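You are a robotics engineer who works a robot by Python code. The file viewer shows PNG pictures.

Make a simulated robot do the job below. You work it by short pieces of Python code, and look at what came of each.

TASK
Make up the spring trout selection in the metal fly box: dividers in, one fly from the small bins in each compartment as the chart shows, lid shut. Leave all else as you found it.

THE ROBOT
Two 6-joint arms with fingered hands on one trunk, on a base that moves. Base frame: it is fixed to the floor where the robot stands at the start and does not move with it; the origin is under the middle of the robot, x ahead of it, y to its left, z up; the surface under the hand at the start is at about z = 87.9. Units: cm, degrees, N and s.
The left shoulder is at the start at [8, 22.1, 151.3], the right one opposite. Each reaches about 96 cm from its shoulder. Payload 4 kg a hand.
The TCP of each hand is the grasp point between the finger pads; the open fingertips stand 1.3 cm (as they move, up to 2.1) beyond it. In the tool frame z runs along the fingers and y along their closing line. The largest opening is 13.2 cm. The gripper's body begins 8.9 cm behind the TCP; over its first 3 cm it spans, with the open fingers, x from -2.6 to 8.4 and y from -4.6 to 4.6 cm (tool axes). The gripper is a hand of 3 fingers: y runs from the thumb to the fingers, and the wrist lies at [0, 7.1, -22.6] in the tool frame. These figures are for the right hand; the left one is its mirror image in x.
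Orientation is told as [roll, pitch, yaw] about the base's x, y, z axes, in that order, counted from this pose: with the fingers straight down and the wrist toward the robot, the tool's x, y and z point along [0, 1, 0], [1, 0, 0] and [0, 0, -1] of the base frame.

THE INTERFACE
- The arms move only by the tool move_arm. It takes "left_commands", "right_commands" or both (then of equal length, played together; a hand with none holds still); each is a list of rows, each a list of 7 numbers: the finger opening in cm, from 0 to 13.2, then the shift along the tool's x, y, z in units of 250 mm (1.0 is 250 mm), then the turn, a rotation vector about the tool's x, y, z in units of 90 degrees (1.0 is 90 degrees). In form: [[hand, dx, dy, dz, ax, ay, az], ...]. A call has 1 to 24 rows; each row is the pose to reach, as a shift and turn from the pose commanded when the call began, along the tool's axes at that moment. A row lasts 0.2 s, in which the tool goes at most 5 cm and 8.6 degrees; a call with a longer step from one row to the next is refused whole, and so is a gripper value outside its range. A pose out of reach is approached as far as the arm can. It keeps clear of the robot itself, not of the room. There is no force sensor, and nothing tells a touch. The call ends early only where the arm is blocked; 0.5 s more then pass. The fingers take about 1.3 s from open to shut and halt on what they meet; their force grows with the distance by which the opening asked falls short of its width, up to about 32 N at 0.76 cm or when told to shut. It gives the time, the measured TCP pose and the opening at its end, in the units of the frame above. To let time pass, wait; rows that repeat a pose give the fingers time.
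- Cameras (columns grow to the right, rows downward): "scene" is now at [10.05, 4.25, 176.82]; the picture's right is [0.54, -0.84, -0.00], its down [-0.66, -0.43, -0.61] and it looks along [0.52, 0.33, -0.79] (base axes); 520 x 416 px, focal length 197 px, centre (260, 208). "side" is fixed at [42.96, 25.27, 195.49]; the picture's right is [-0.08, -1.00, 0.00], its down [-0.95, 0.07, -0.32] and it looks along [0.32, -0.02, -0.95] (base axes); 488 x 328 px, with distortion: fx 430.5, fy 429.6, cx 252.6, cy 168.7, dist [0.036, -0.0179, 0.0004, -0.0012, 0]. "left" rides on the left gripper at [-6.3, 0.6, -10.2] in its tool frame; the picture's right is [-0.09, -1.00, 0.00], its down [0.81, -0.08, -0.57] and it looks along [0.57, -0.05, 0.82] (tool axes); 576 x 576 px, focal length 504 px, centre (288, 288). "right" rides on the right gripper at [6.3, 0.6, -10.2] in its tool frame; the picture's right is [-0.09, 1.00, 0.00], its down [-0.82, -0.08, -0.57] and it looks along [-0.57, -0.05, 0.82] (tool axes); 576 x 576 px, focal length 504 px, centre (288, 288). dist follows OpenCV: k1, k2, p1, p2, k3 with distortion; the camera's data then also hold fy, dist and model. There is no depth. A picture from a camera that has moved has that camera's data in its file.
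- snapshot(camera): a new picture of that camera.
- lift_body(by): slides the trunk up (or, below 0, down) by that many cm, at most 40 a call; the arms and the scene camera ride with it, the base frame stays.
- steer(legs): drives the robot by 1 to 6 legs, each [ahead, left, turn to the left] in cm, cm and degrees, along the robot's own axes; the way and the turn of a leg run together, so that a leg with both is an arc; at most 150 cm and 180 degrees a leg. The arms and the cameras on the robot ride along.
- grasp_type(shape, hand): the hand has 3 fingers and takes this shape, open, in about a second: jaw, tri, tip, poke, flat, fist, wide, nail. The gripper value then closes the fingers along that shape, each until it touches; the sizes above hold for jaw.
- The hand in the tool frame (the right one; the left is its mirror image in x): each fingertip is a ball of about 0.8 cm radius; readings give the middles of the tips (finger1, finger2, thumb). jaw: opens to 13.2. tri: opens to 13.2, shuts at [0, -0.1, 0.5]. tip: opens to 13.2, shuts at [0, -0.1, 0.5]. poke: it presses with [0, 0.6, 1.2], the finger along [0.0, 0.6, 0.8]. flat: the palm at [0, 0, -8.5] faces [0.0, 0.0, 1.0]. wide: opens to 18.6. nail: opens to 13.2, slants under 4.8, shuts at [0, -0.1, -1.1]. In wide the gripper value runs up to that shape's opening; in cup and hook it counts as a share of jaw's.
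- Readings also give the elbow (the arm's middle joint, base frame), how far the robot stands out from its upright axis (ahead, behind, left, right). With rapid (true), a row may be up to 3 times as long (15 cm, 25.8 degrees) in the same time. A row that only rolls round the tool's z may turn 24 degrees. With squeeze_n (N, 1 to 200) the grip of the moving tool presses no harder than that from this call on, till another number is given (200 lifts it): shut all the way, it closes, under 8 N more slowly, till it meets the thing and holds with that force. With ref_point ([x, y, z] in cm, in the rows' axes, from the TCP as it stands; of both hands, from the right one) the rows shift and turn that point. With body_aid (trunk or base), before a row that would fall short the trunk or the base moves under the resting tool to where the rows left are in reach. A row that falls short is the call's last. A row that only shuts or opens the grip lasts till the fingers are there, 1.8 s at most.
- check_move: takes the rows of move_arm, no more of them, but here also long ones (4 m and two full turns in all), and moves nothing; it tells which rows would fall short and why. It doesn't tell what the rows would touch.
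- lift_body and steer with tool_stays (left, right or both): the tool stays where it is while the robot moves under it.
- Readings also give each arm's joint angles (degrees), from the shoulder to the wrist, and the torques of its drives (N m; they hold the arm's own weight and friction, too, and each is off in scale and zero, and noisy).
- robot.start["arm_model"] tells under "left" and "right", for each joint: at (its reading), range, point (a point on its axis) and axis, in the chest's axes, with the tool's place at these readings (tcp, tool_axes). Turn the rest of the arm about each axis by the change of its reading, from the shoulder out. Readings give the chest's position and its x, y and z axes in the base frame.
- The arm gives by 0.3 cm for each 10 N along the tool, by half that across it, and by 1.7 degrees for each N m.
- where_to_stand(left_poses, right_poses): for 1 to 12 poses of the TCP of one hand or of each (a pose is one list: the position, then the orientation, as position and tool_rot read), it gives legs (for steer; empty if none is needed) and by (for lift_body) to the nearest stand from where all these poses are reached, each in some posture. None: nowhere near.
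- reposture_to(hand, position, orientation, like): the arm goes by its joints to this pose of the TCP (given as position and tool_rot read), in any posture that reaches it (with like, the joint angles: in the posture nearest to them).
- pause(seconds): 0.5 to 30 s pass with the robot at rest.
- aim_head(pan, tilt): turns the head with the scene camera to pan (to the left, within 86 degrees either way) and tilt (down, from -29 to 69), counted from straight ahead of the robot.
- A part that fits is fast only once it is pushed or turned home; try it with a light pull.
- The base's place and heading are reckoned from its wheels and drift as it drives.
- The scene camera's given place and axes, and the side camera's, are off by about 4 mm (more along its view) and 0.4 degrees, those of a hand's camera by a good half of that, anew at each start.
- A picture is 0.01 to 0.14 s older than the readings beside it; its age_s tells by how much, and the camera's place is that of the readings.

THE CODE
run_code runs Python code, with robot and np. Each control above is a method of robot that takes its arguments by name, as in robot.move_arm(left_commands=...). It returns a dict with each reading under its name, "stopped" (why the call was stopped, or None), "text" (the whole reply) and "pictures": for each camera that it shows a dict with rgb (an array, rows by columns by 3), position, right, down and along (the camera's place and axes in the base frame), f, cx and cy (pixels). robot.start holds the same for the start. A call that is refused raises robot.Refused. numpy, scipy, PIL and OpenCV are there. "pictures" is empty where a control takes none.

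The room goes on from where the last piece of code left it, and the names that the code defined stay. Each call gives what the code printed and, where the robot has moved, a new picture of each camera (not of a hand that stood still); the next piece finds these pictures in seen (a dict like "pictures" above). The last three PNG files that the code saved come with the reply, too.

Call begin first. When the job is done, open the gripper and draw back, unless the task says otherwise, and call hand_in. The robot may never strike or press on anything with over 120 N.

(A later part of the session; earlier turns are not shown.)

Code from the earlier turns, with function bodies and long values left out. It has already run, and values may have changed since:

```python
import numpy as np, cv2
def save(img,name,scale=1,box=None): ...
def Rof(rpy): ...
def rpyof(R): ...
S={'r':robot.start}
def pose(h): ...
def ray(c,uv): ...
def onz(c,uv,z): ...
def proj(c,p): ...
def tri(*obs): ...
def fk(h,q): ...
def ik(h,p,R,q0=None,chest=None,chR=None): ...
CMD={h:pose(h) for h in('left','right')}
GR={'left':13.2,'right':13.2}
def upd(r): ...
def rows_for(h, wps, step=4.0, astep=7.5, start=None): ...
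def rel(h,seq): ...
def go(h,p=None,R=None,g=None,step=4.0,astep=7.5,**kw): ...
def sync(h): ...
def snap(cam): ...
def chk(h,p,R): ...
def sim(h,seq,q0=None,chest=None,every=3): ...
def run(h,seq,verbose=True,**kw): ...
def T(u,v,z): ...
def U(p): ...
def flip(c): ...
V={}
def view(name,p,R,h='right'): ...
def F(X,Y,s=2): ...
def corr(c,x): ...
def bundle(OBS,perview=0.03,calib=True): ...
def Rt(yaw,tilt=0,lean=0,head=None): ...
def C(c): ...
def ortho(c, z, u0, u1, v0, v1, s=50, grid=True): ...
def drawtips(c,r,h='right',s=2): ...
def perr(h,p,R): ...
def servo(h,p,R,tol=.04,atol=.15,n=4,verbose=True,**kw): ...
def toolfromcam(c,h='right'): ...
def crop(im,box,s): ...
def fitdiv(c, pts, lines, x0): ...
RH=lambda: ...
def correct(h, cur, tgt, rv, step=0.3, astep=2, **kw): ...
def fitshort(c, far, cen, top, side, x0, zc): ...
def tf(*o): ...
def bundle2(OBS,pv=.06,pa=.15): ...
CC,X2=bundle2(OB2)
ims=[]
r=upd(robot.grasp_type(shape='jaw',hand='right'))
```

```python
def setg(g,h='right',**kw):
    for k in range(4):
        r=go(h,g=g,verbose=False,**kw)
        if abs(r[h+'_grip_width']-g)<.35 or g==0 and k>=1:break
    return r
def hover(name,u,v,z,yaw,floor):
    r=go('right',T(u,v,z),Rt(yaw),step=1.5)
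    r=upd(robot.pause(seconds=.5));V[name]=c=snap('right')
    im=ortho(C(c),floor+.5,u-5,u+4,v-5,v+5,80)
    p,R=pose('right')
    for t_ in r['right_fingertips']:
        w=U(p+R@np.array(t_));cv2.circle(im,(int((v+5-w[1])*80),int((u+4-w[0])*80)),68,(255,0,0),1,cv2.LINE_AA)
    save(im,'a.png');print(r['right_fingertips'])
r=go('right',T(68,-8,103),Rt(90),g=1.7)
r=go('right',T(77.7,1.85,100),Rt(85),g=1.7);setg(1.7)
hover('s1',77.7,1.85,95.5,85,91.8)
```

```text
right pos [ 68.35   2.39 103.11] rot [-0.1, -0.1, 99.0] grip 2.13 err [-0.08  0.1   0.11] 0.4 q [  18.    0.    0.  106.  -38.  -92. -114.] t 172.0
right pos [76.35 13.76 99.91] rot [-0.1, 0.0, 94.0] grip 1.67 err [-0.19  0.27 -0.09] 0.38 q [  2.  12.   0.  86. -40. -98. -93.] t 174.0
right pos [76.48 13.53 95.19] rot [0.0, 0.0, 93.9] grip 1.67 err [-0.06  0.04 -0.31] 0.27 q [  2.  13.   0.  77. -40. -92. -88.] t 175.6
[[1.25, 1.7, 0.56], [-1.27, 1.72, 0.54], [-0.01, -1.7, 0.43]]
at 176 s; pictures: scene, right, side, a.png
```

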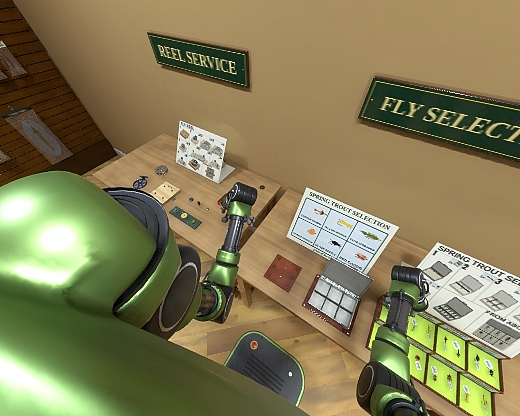

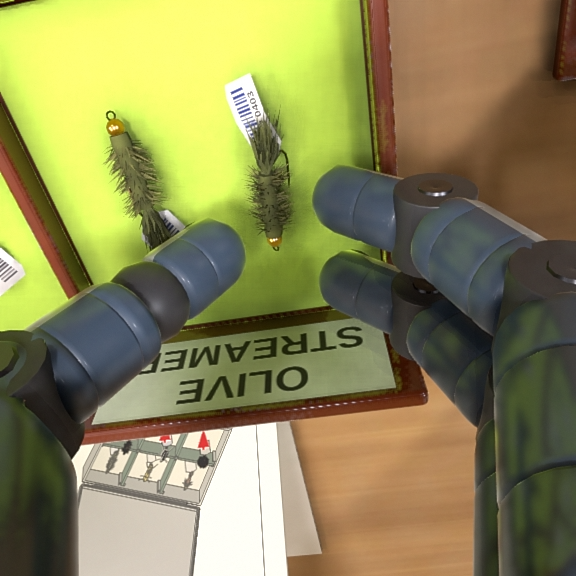

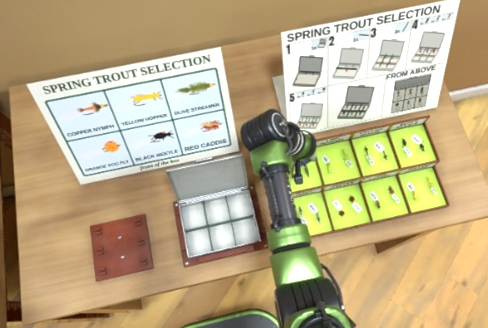

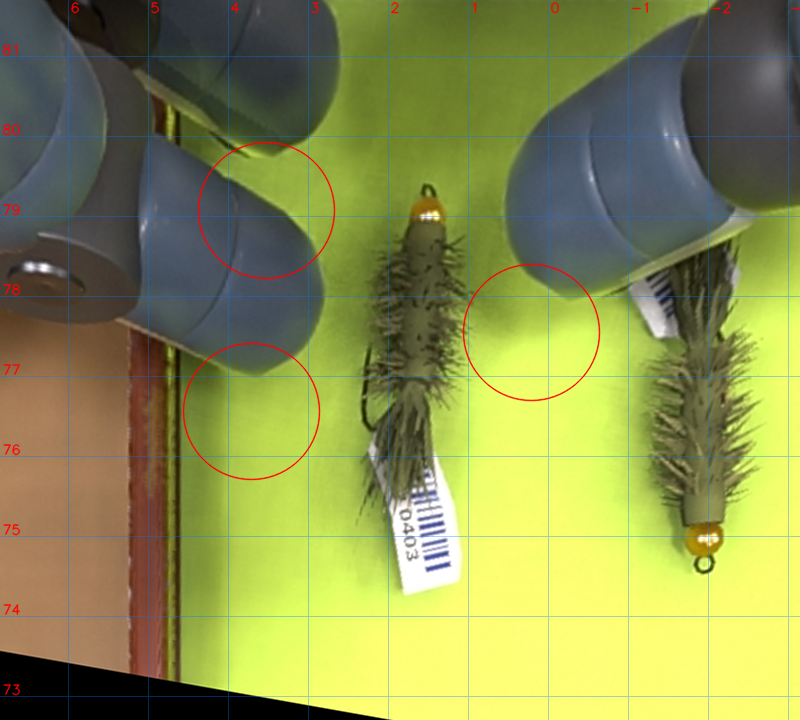

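```python
def probe(u,v,zs,yaw,lim=.22):
    for z in zs:
        r=go('right',T(u,v,z),Rt(yaw),step=.3,verbose=False)
        p=U(pose('right')[0]);print(z,p,r['right_joint torques'],[t_[2] for t_ in r['right_fingertips']])
        if p[2]-z>lim:break
    return r
r=go('right',T(77.7,1.68,94),Rt(85),step=.5)
r=probe(77.7,1.68,[93.6,93.35,93.1,92.9,92.7,92.5],85)
V['s2']=c=snap('right');save(flip(c),'a.png',2)
```

```text
right pos [76.74 13.45 93.9 ] rot [-0.1, 0.0, 93.9] grip 1.67 err [ 0.17  0.13 -0.1 ] 0.29 q [  2.  14.   0.  74. -40. -90. -86.] t 177.2
93.6 [77.75  1.71 93.39] [-1.69, 14.41, 1.46, 8.42, -0.26, 0.43, 0.55] [0.56, 0.54, 0.43]
93.35 [77.76  1.69 93.02] [-2.1, 13.68, 1.41, 7.68, -0.11, 0.51, 0.42] [0.56, 0.54, 0.43]
93.1 [77.77  1.71 92.99] [-2.8, 11.36, 2.56, 6.49, 0.16, 0.39, 0.47] [0.53, 0.54, 0.43]
92.9 [77.77  1.72 92.98] [-1.35, 11.56, 1.91, 5.82, 0.29, 0.68, 0.65] [0.53, 0.52, 0.4]
92.7 [77.78  1.72 92.97] [-3.12, 9.51, 2.06, 5.39, 0.86, 0.97, 0.77] [0.53, 0.46, 0.39]
at 180 s; pictures: scene, right, side, a.png
```

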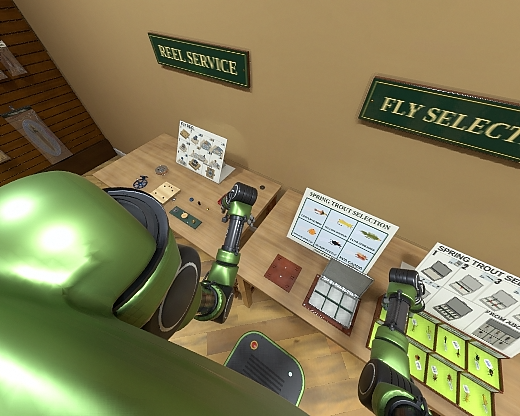

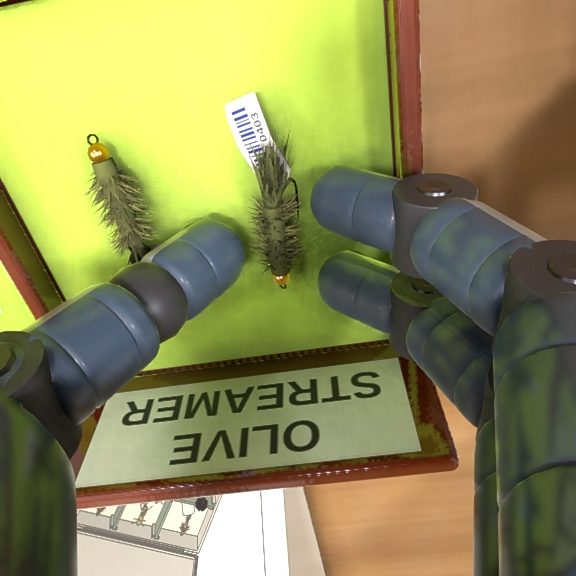

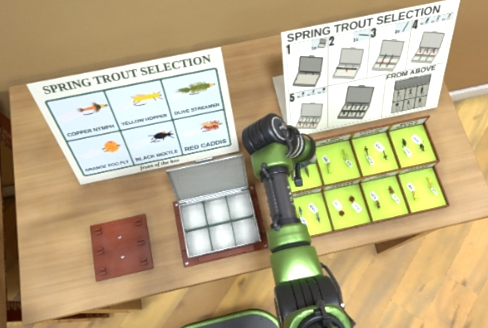

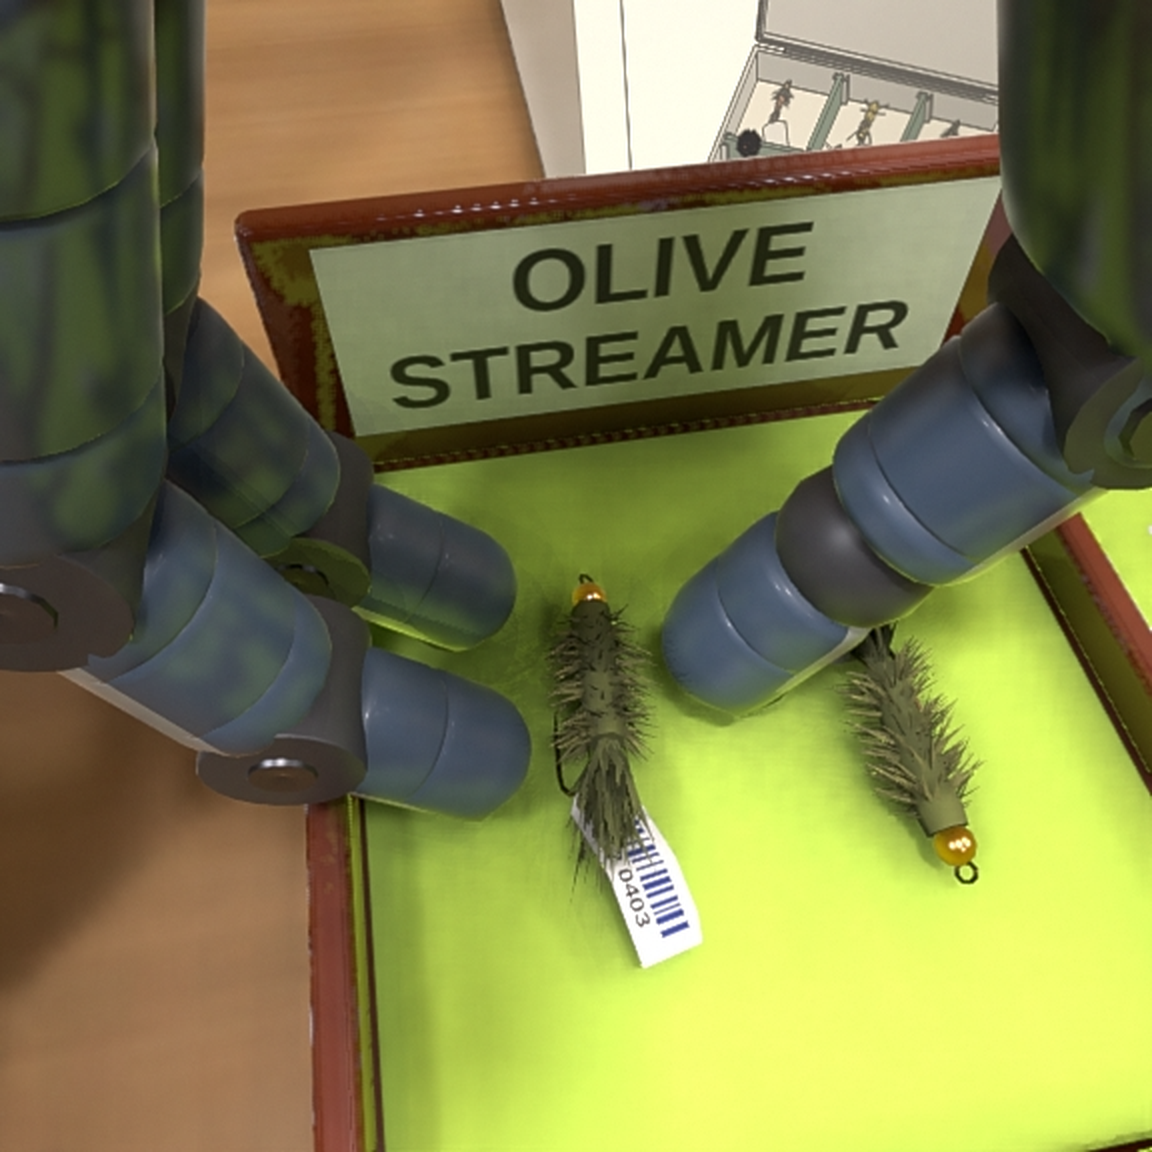

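```python
r=go('right',T(77.7,1.68,93.15),Rt(85))
r=go('right',g=0,squeeze_n=4);r=upd(robot.pause(seconds=.7));print(r['right_fingertips'],r['right_grip_width'])
c1=snap('right')
r=go('right',CMD['right'][0]+[0,0,2.4],step=.6);r=upd(robot.pause(seconds=.5));print(r['right_fingertips'],r['right_grip_width'])
V['s3']=c2=snap('right')
save(np.hstack([crop(flip(c),(200,240,420,520),3) for c in (c1,c2)]),'a.png')
```

```text
right pos [76.68 13.36 93.01] rot [-0.1, 0.2, 93.8] grip 1.67 err [ 0.11  0.04 -0.14] 0.28 q [  2.  14.   0.  72. -40. -89. -86.] t 180.5
right pos [76.77 13.35 93.3 ] rot [-0.2, 0.1, 94.0] grip 0.4 err [0.2  0.03 0.15] 0.43 q [  2.  14.   0.  73. -40. -89. -86.] t 181.4
[[1.18, 1.09, 0.47], [-1.16, 1.09, 0.48], [-0.02, -1.12, 0.41]] 0.5
right pos [76.57 13.38 95.34] rot [-0.1, 0.0, 94.0] grip 0.42 err [ 0.    0.06 -0.21] 0.38 q [  2.  13.   0.  77. -40. -92. -88.] t 183.4
[[1.23, 1.24, 0.57], [-1.16, 1.09, 0.48], [-0.02, -1.12, 0.41]] 0.42
at 184 s; pictures: scene, right, side, a.png
```

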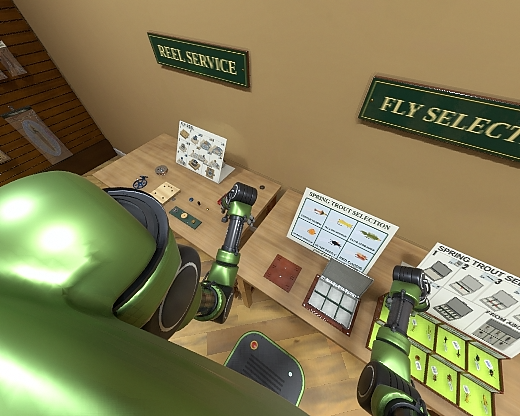

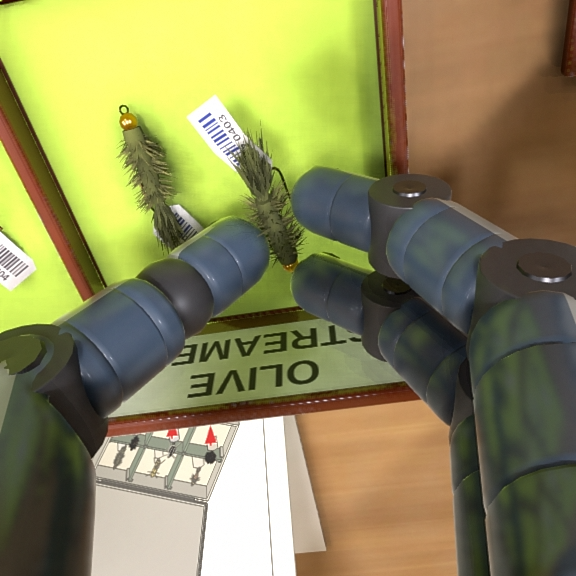

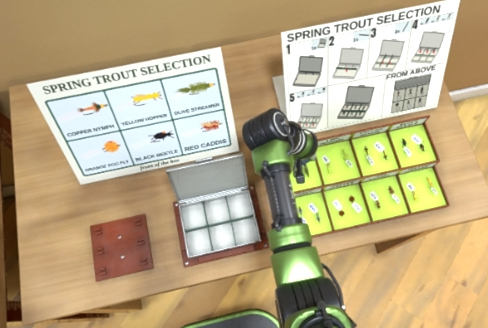

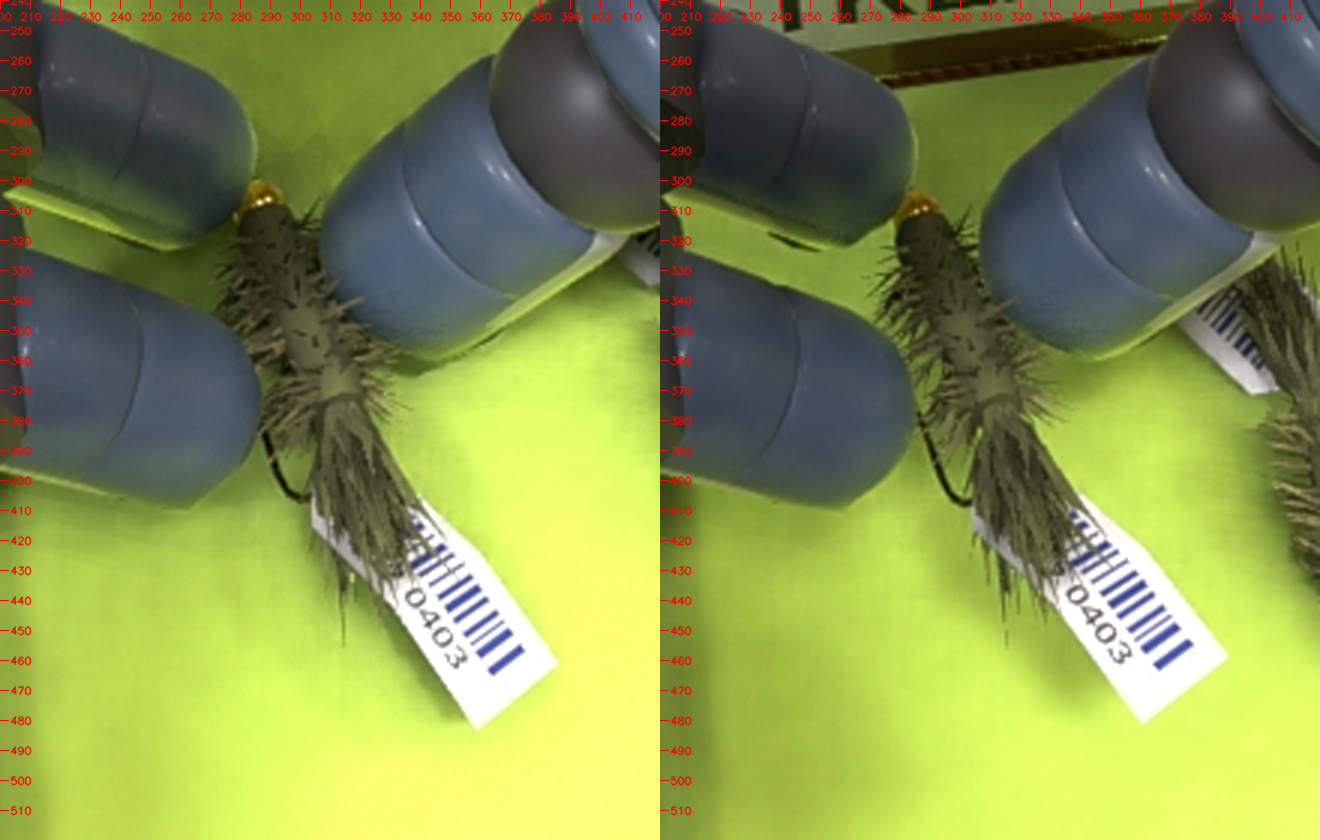

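```python
def intool(c,uv,zt=0.9):
    # nominal camera in tool frame + calibration
    cam=dict(position=np.array([6.3,.6,-10.2]),f=c['f'],cx=288,cy=288)
    p0,R_=np.array(robot.start['right_position']),Rof(robot.start['right_tool_rot']);c0=robot.start['pictures']['right']
    for k in('right','down','along'):cam[k]=R_.T@c0[k]
    cam=C(cam);return onz(cam,F(*uv,s=1),zt)
COMP={'BL':(72.07,28.18),'BM':(72.07,22.25),'BR':(72.07,16.33),'FL':(65.47,28.18),'FM':(65.47,22.25),'FR':(65.47,16.33)}
def plan(pts,comp,yaw):
    R=RH().T@Rt(yaw);w=np.array([R@p for p in pts])
    lo,hi=w.min(0),w.max(0);mid=(lo+hi)/2
    print('extent u',hi[0]-lo[0],'v',hi[1]-lo[1],'mid',mid)
    return COMP[comp][0]-mid[0],COMP[comp][1]-mid[1]
pts=[intool(V['s3'],uv,z) for uv,z in [((281,297),1.1),((361,481),1.0),((389,458),1.0),((286,385),1.0)]];print(np.array(pts))
u,v=plan(pts,'BR',85);print(u,v)
v=v*.5+COMP['BR'][1]*.5
s=rows_for('right',[(T(75,3,97),Rt(85),0),(T(71,10,96),Rt(85),0),(T(u-1,v,94.5),Rt(85),0),(T(u,v,92.3),Rt(85),0)],step=2)
r=run('right',s);r=upd(robot.pause(seconds=.5))
V['s4']=c=snap('right');save(flip(c),'a.png',2)
```

```text
[[-1.35  0.39  1.1 ]
 [ 3.64 -0.92  1.  ]
 [ 3.21 -1.61  1.  ]
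 [ 1.28  0.49  1.  ]]
extent u 5.083437412294002 v 1.9262461523017564 mid [-1.16 -0.36 -1.05]
73.23127973162207 16.694551808713125
right pos [70.02 27.38 92.29] rot [0.3, -0.2, 93.9] grip 0.42 err [ 0.1   0.07 -0.01] 0.45 q [ -17.   10.    0.   76.  -37. -101.  -70.] t 187.1
at 188 s; pictures: scene, right, side, a.png
```

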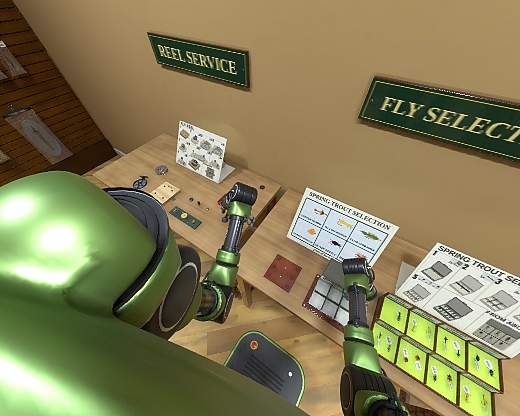

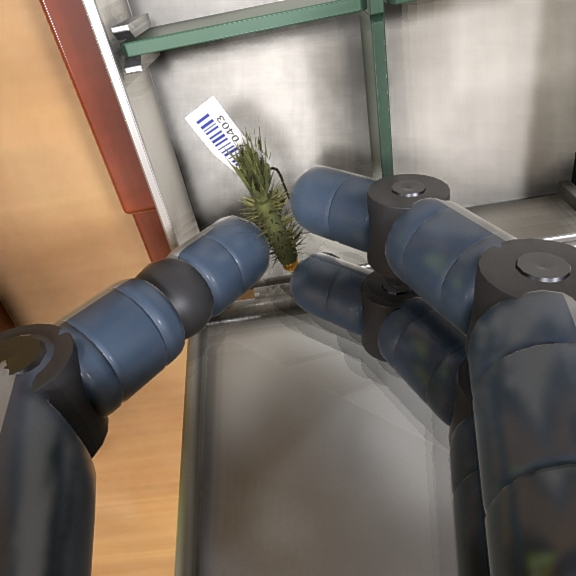

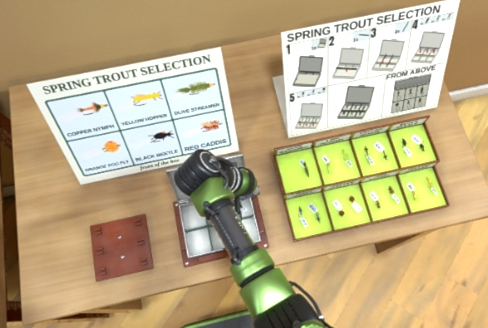

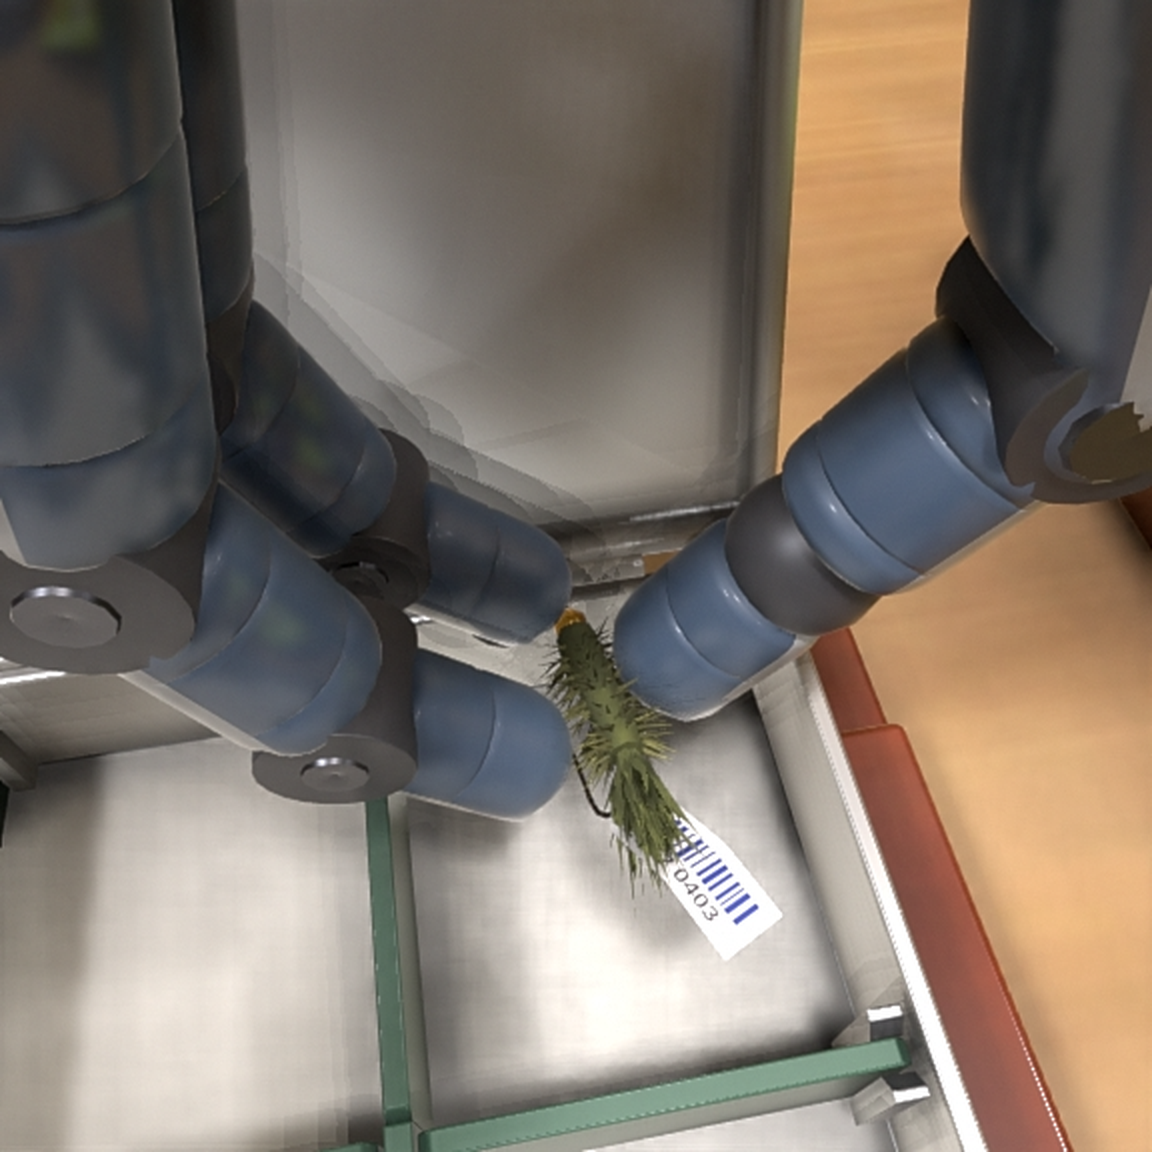

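```python
r=probe(72.98,16.5,[91.7,91.35,91.1],85,lim=.12)
c1=snap('right')
r=go('right',CMD['right'][0]+[0,0,.15],g=1.2);r=upd(robot.pause(seconds=.7));print(r['right_fingertips'],r['right_grip_width'])
c2=snap('right')
r=go('right',T(72.5,16.5,94.5),Rt(85),step=1)
c3=snap('right')
save(np.hstack([flip(c) for c in (c1,c2)]),'a.png');save(flip(c3),'b.png',2)
```

```text
91.7 [73.04 16.63 91.63] [-3.23, 12.66, 1.67, 8.5, -0.15, 0.05, 0.32] [0.57, 0.48, 0.41]
91.35 [73.1  16.49 91.17] [-2.16, 12.09, 2.33, 8.24, -0.16, 0.36, 0.43] [0.57, 0.48, 0.41]
91.1 [73.18 16.47 90.96] [-2.48, 12.83, 1.72, 7.78, -0.11, 0.33, 0.48] [0.64, 0.52, 0.41]
right pos [69.87 27.23 91.  ] rot [0.2, -0.2, 94.0] grip 0.85 err [ 0.19 -0.03 -0.25] 0.47 q [-17.  10.   0.  74. -37. -99. -69.] t 191.1
[[1.17, 1.5, 0.53], [-1.22, 1.33, 0.47], [-0.05, -1.46, 0.49]] 0.95
right pos [69.32 27.17 94.35] rot [0.2, -0.2, 93.9] grip 1.22 err [ 0.12 -0.02 -0.15] 0.39 q [ -17.    8.    0.   82.  -38. -104.  -73.] t 193.1
at 193 s; pictures: scene, right, side, a.png, b.png
```

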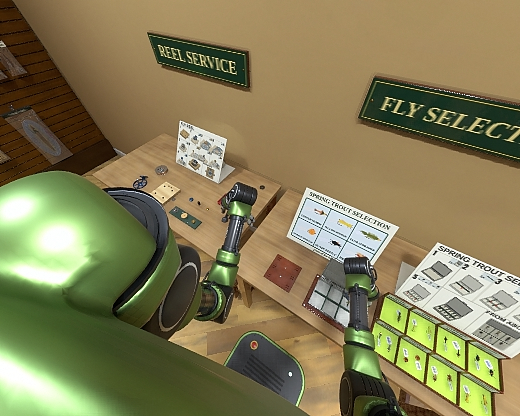

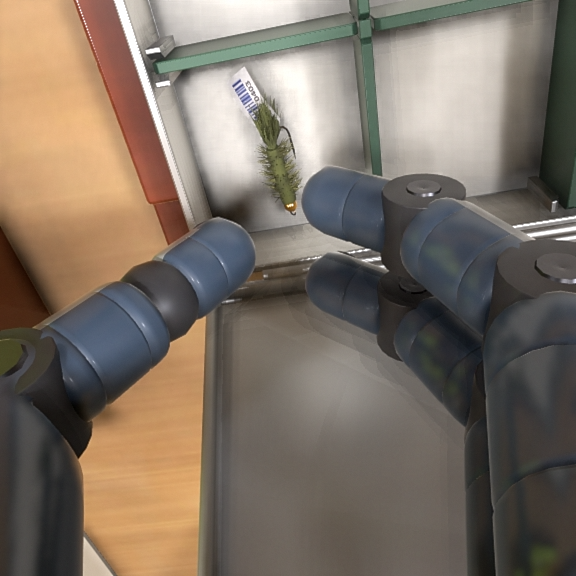

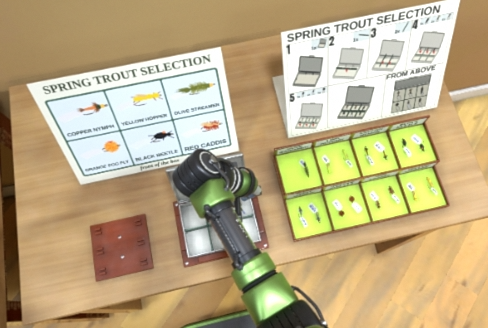

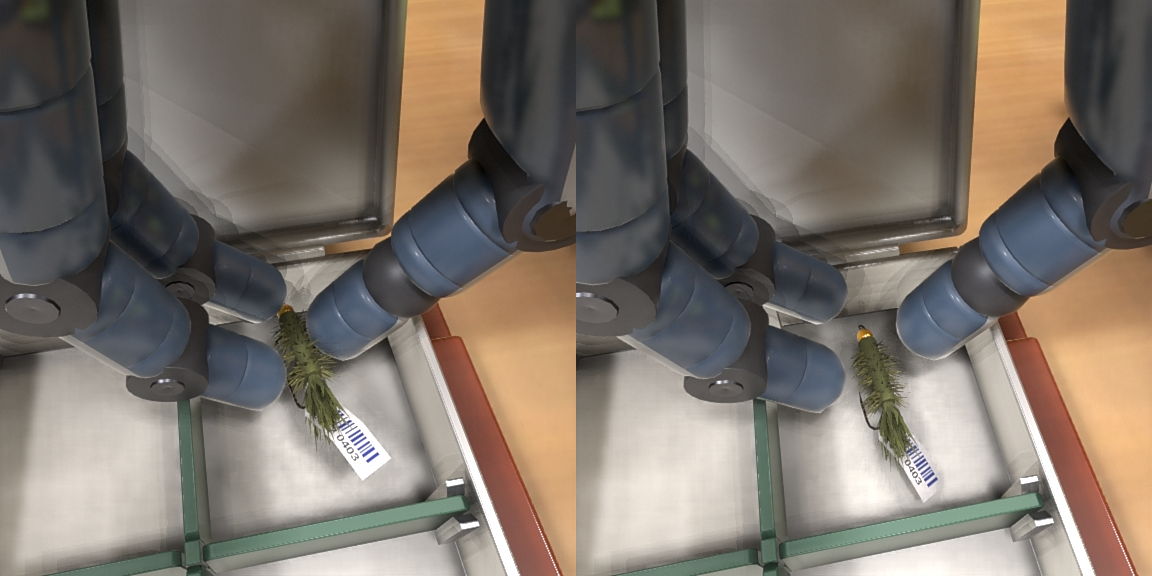

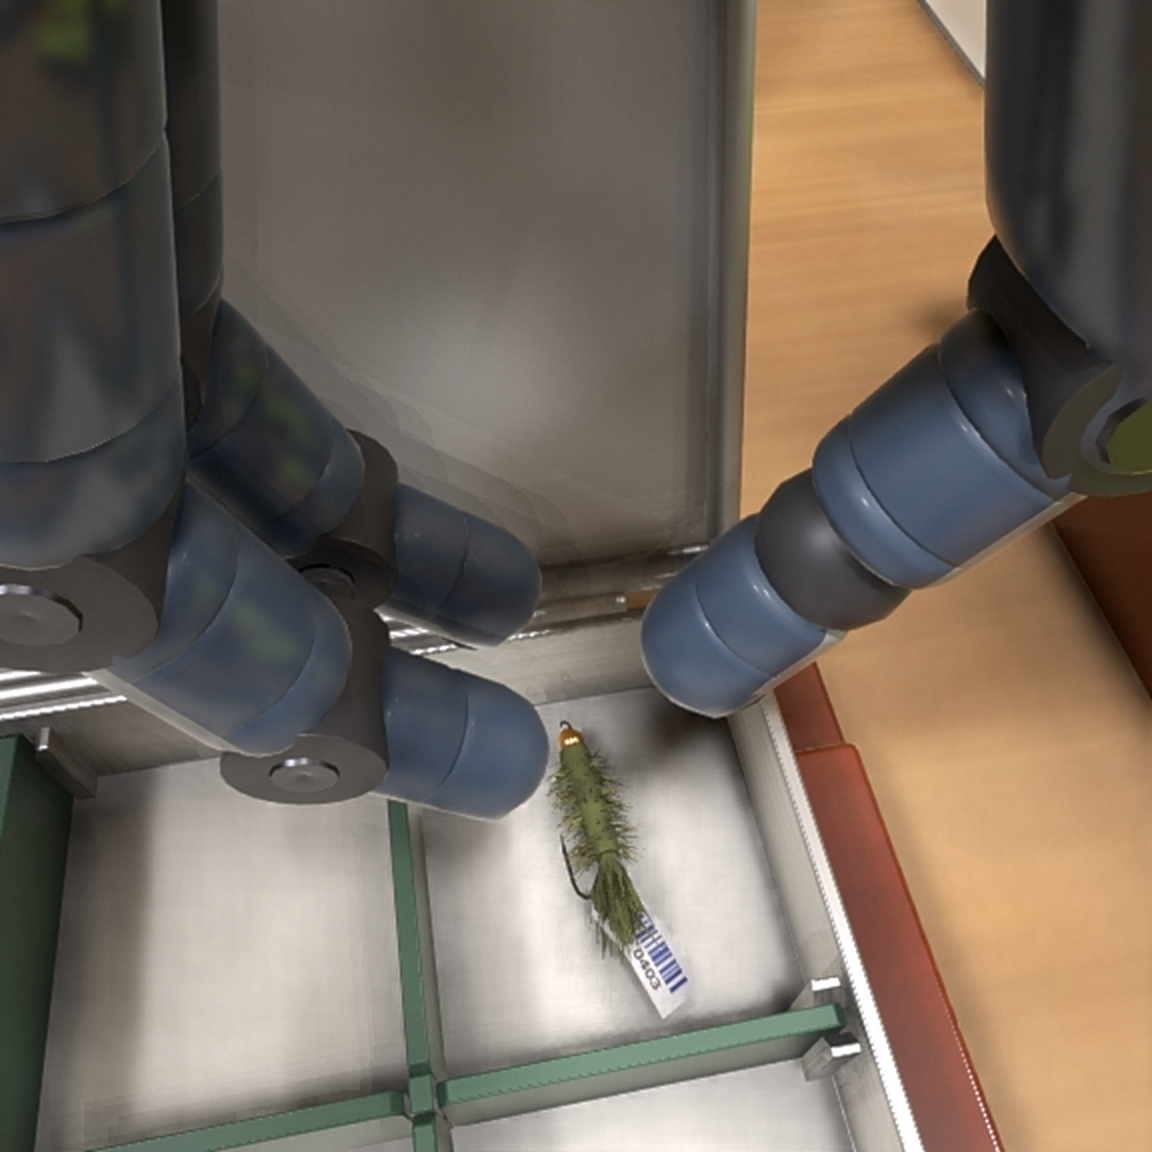

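```python
s=rows_for('right',[(T(68,12,98),Rt(90),1.7),(T(66,-20,98),Rt(90),1.7),(T(67.4,-32.0,96),Rt(95),1.7)]);r=run('right',s)
hover('y1',67.4,-32.1,92.2,95,87.9)
c=C(V['y1'])
```

```text
right pos [ 71.56 -21.32  95.77] rot [-0.2, 0.0, 103.8] grip 1.79 err [ 0.12  0.2  -0.23] 0.26 q [  46.   18.    0.   71.  -28.  -60. -132.] t 197.6
right pos [ 71.73 -21.69  92.05] rot [-0.1, -0.1, 103.8] grip 1.79 err [ 0.28 -0.07 -0.15] 0.22 q [  46.   20.    0.   62.  -31.  -53. -128.] t 198.7
[[1.25, 1.59, 0.53], [-1.23, 1.57, 0.5], [0.07, -1.78, 0.43]]
at 199 s; pictures: scene, right, side, a.png
```

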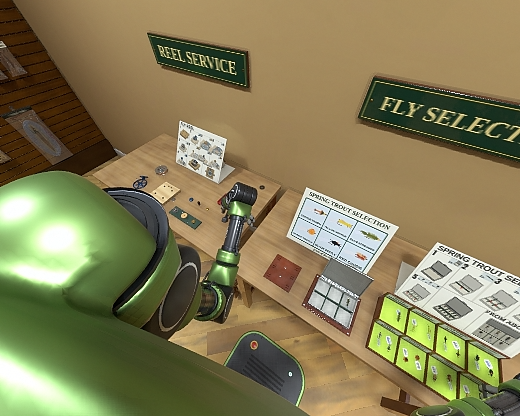

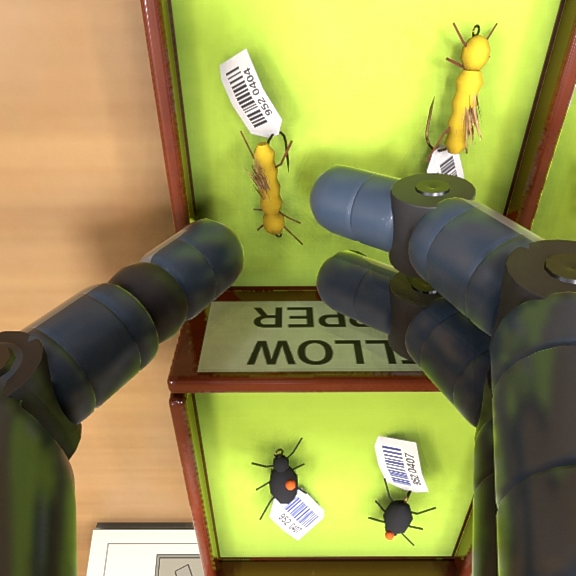

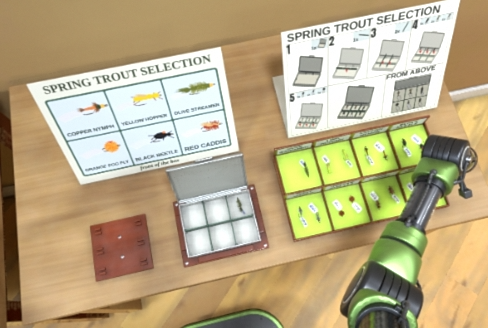

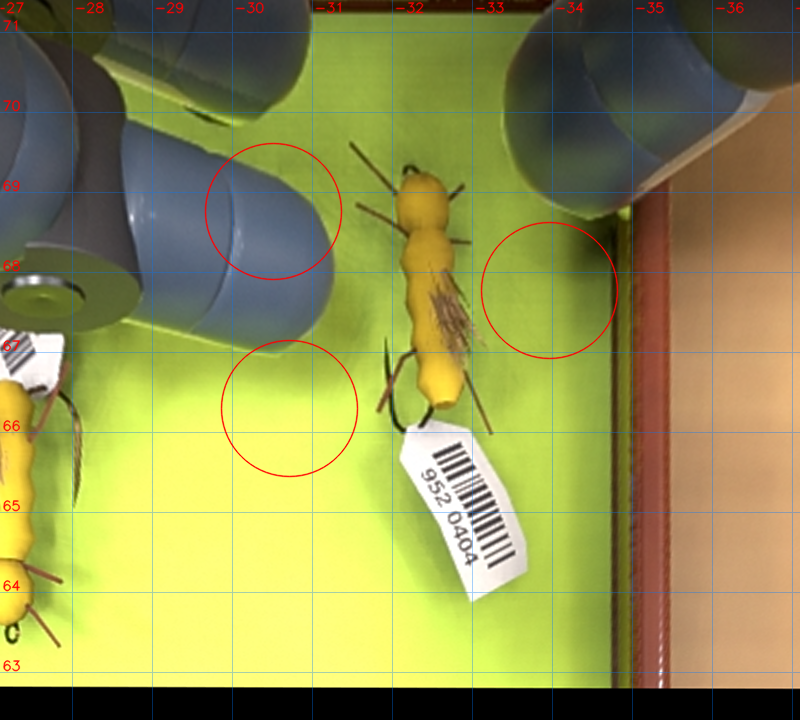

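```python
setg(1.35);print(S['r']['right_fingertips'])
r=go('right',T(67.4,-32.15,90.6),Rt(95),step=.5)
r=probe(67.4,-32.15,[90.2,89.9],95,lim=.1)
V['y2']=c=snap('right');save(flip(c),'a.png',2)
```

```text
[[1.22, 1.45, 0.54], [-1.23, 1.51, 0.61], [0.04, -1.47, 0.41]]
right pos [ 71.7  -21.67  90.38] rot [-0.2, 0.0, 103.8] grip 1.2 err [ 0.24  0.   -0.22] 0.26 q [  46.   21.    0.   57.  -32.  -50. -126.] t 201.5
90.2 [ 67.56 -32.17  89.99] [-2.16, 16.79, 2.3, 7.95, -0.05, 0.7, 0.53] [0.57, 0.61, 0.37]
89.9 [ 67.6  -32.06  89.73] [-2.39, 15.97, 2.1, 8.79, -0.02, 0.76, 0.64] [0.57, 0.61, 0.37]
at 203 s; pictures: scene, right, side, a.png
```

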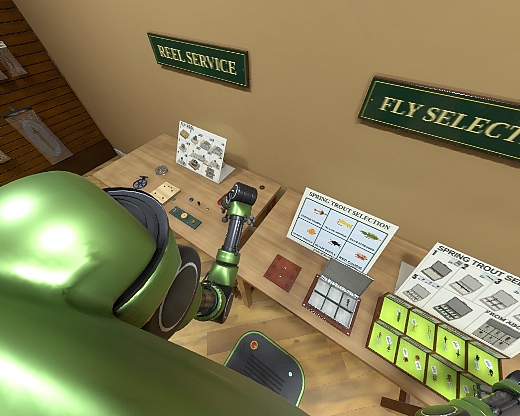

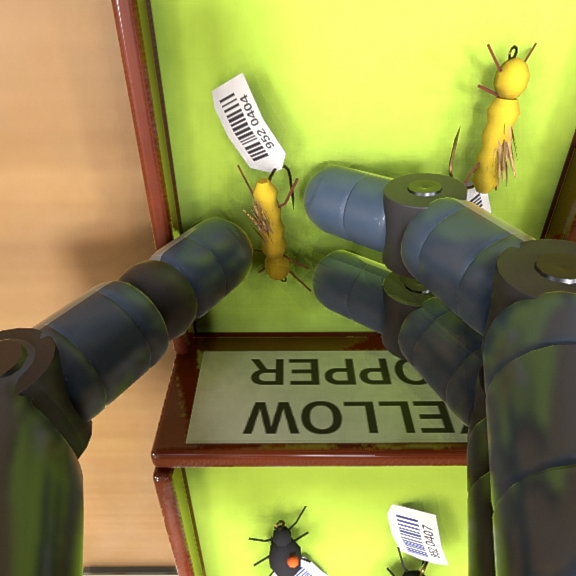

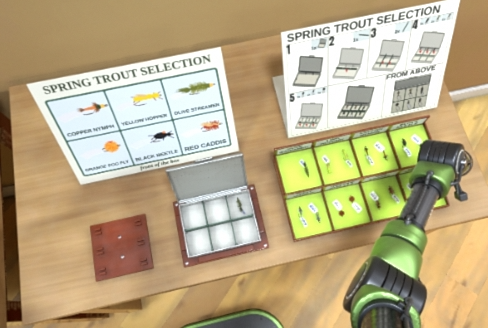

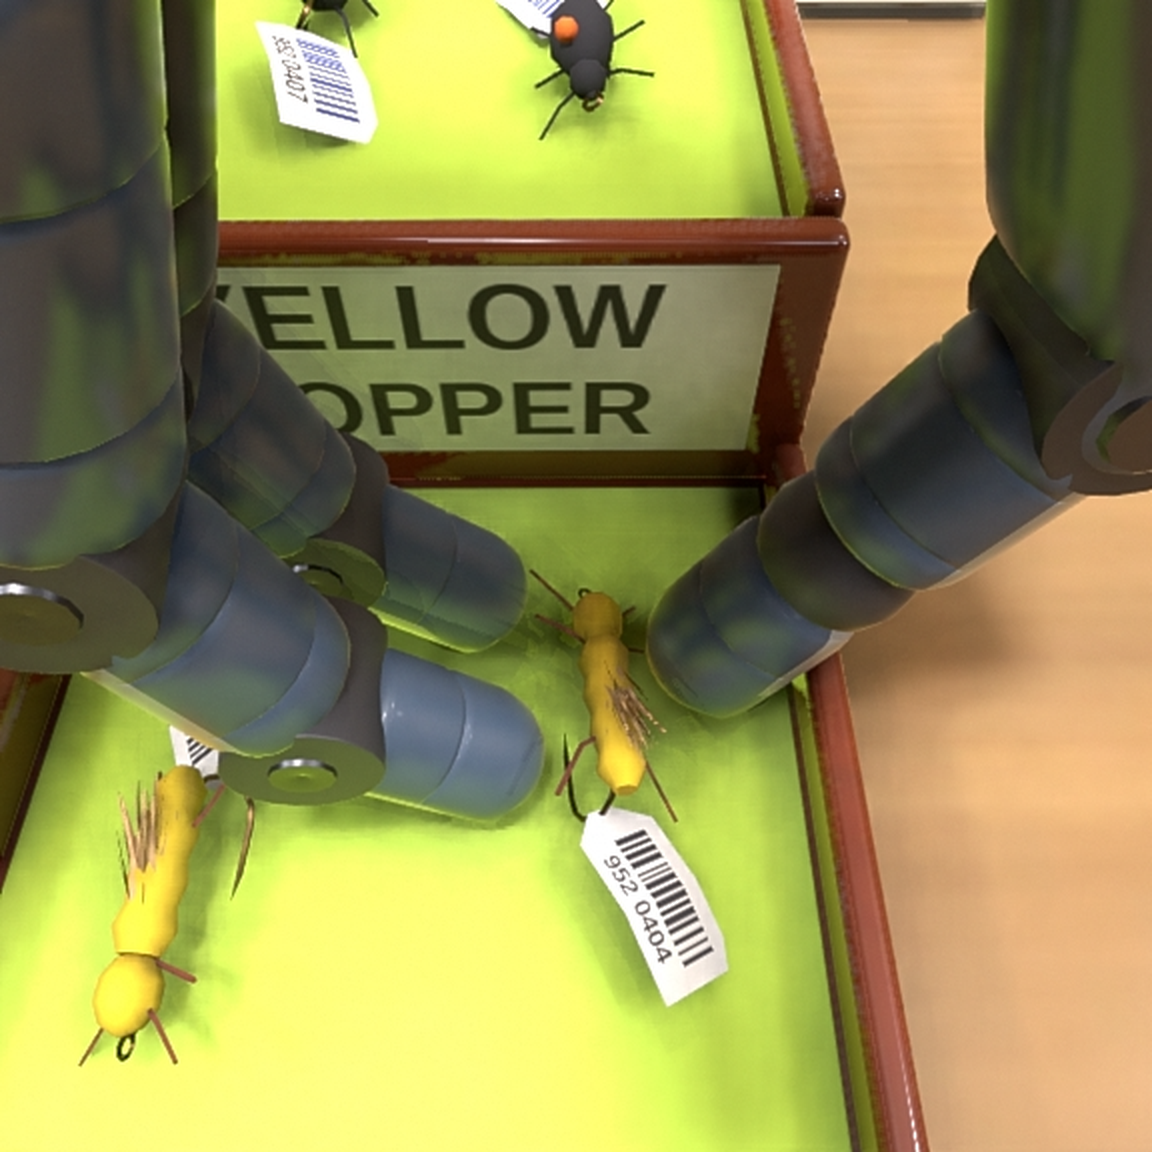

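```python
r=probe(67.4,-31.9,[89.65],95,lim=.1)
r=probe(67.4,-31.8,[89.45,89.25,89.05],95,lim=.05)
V['y3']=c=snap('right');save(crop(flip(c),(200,240,440,530),3.5),'a.png')
```

```text
89.65 [ 67.62 -31.86  89.66] [-2.92, 13.59, 1.49, 7.28, 0.46, 0.4, 0.45] [0.66, 0.61, 0.37]
89.45 [ 67.64 -31.79  89.53] [-3.25, 13.99, 1.4, 6.6, 0.37, 0.46, 0.53] [0.32, 0.5, 0.23]
at 205 s; pictures: scene, right, side, a.png
```

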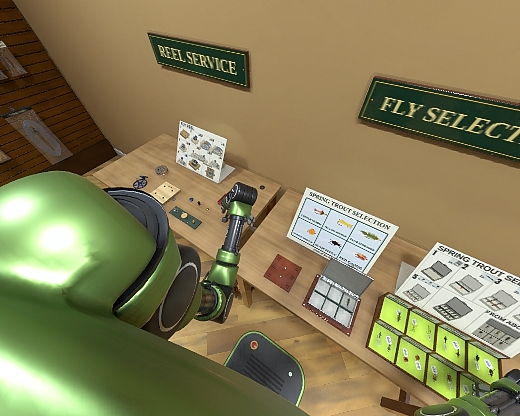

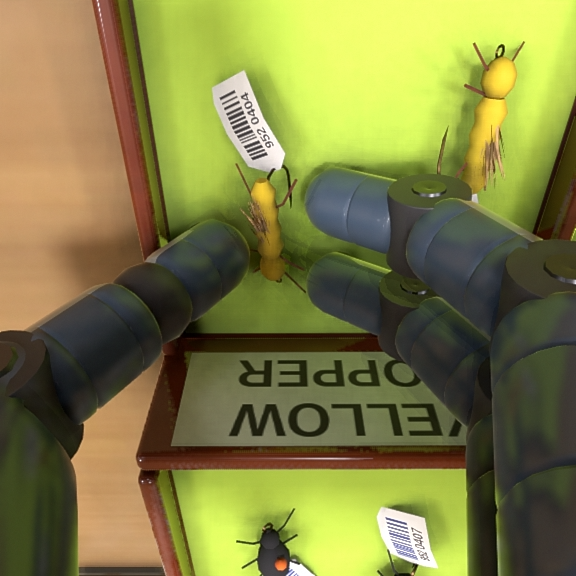

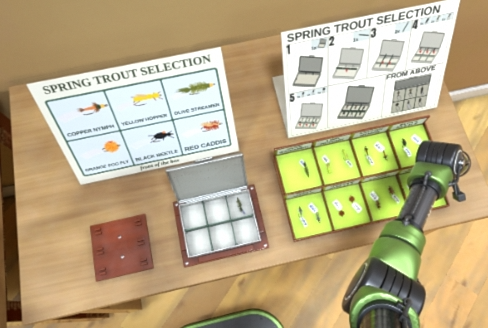

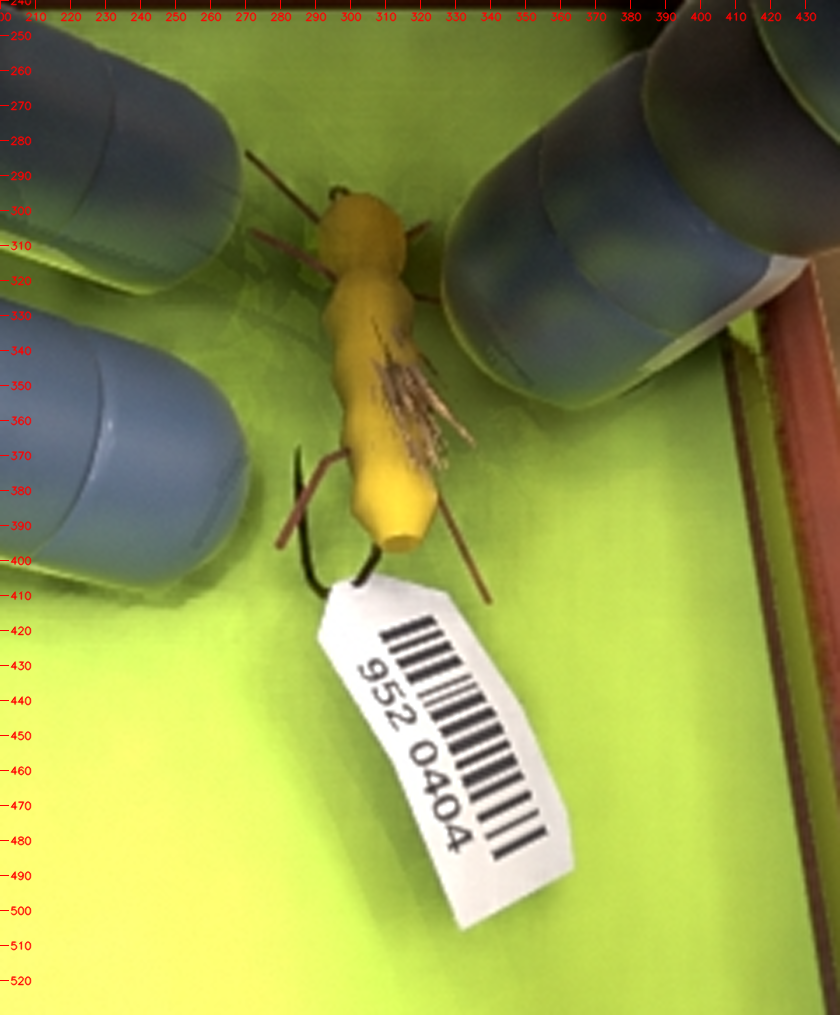

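```python
def grab(name,up=2.4,n=4):
    r=go('right',g=0,squeeze_n=n);r=upd(robot.pause(seconds=.7));print(r['right_fingertips'],r['right_grip_width'])
    c1=snap('right')
    r=go('right',CMD['right'][0]+[0,0,up],step=.6);r=upd(robot.pause(seconds=.5));print(r['right_fingertips'],r['right_grip_width'])
    V[name]=c2=snap('right')
    save(np.hstack([crop(flip(c),(200,240,420,540),3) for c in (c1,c2)]),'a.png')
r=go('right',T(67.4,-31.85,89.78),Rt(95))
grab('y4')
```

```text
right pos [ 71.72 -21.39  89.62] rot [-0.2, -0.1, 103.7] grip 1.58 err [ 0.3  -0.01 -0.16] 0.23 q [  45.   21.    0.   56.  -33.  -49. -124.] t 205.0
right pos [ 71.67 -21.39  89.63] rot [-0.2, -0.1, 103.7] grip 1.55 err [ 0.25 -0.01 -0.15] 0.23 q [  45.   21.    0.   56.  -33.  -49. -124.] t 205.4
[[1.18, 1.33, 0.4], [-1.22, 1.2, 0.41], [-0.03, -1.38, 0.29]] 1.5
right pos [ 71.66 -21.33  91.99] rot [-0.2, -0.1, 103.7] grip 0.0 err [ 0.24  0.05 -0.19] 0.23 q [  45.   20.    0.   62.  -31.  -53. -128.] t 207.6
[[1.24, 0.36, 0.5], [-1.24, 0.3, 0.54], [-0.02, -0.69, 0.23]] 0.0
at 208 s; pictures: scene, right, side, a.png
```

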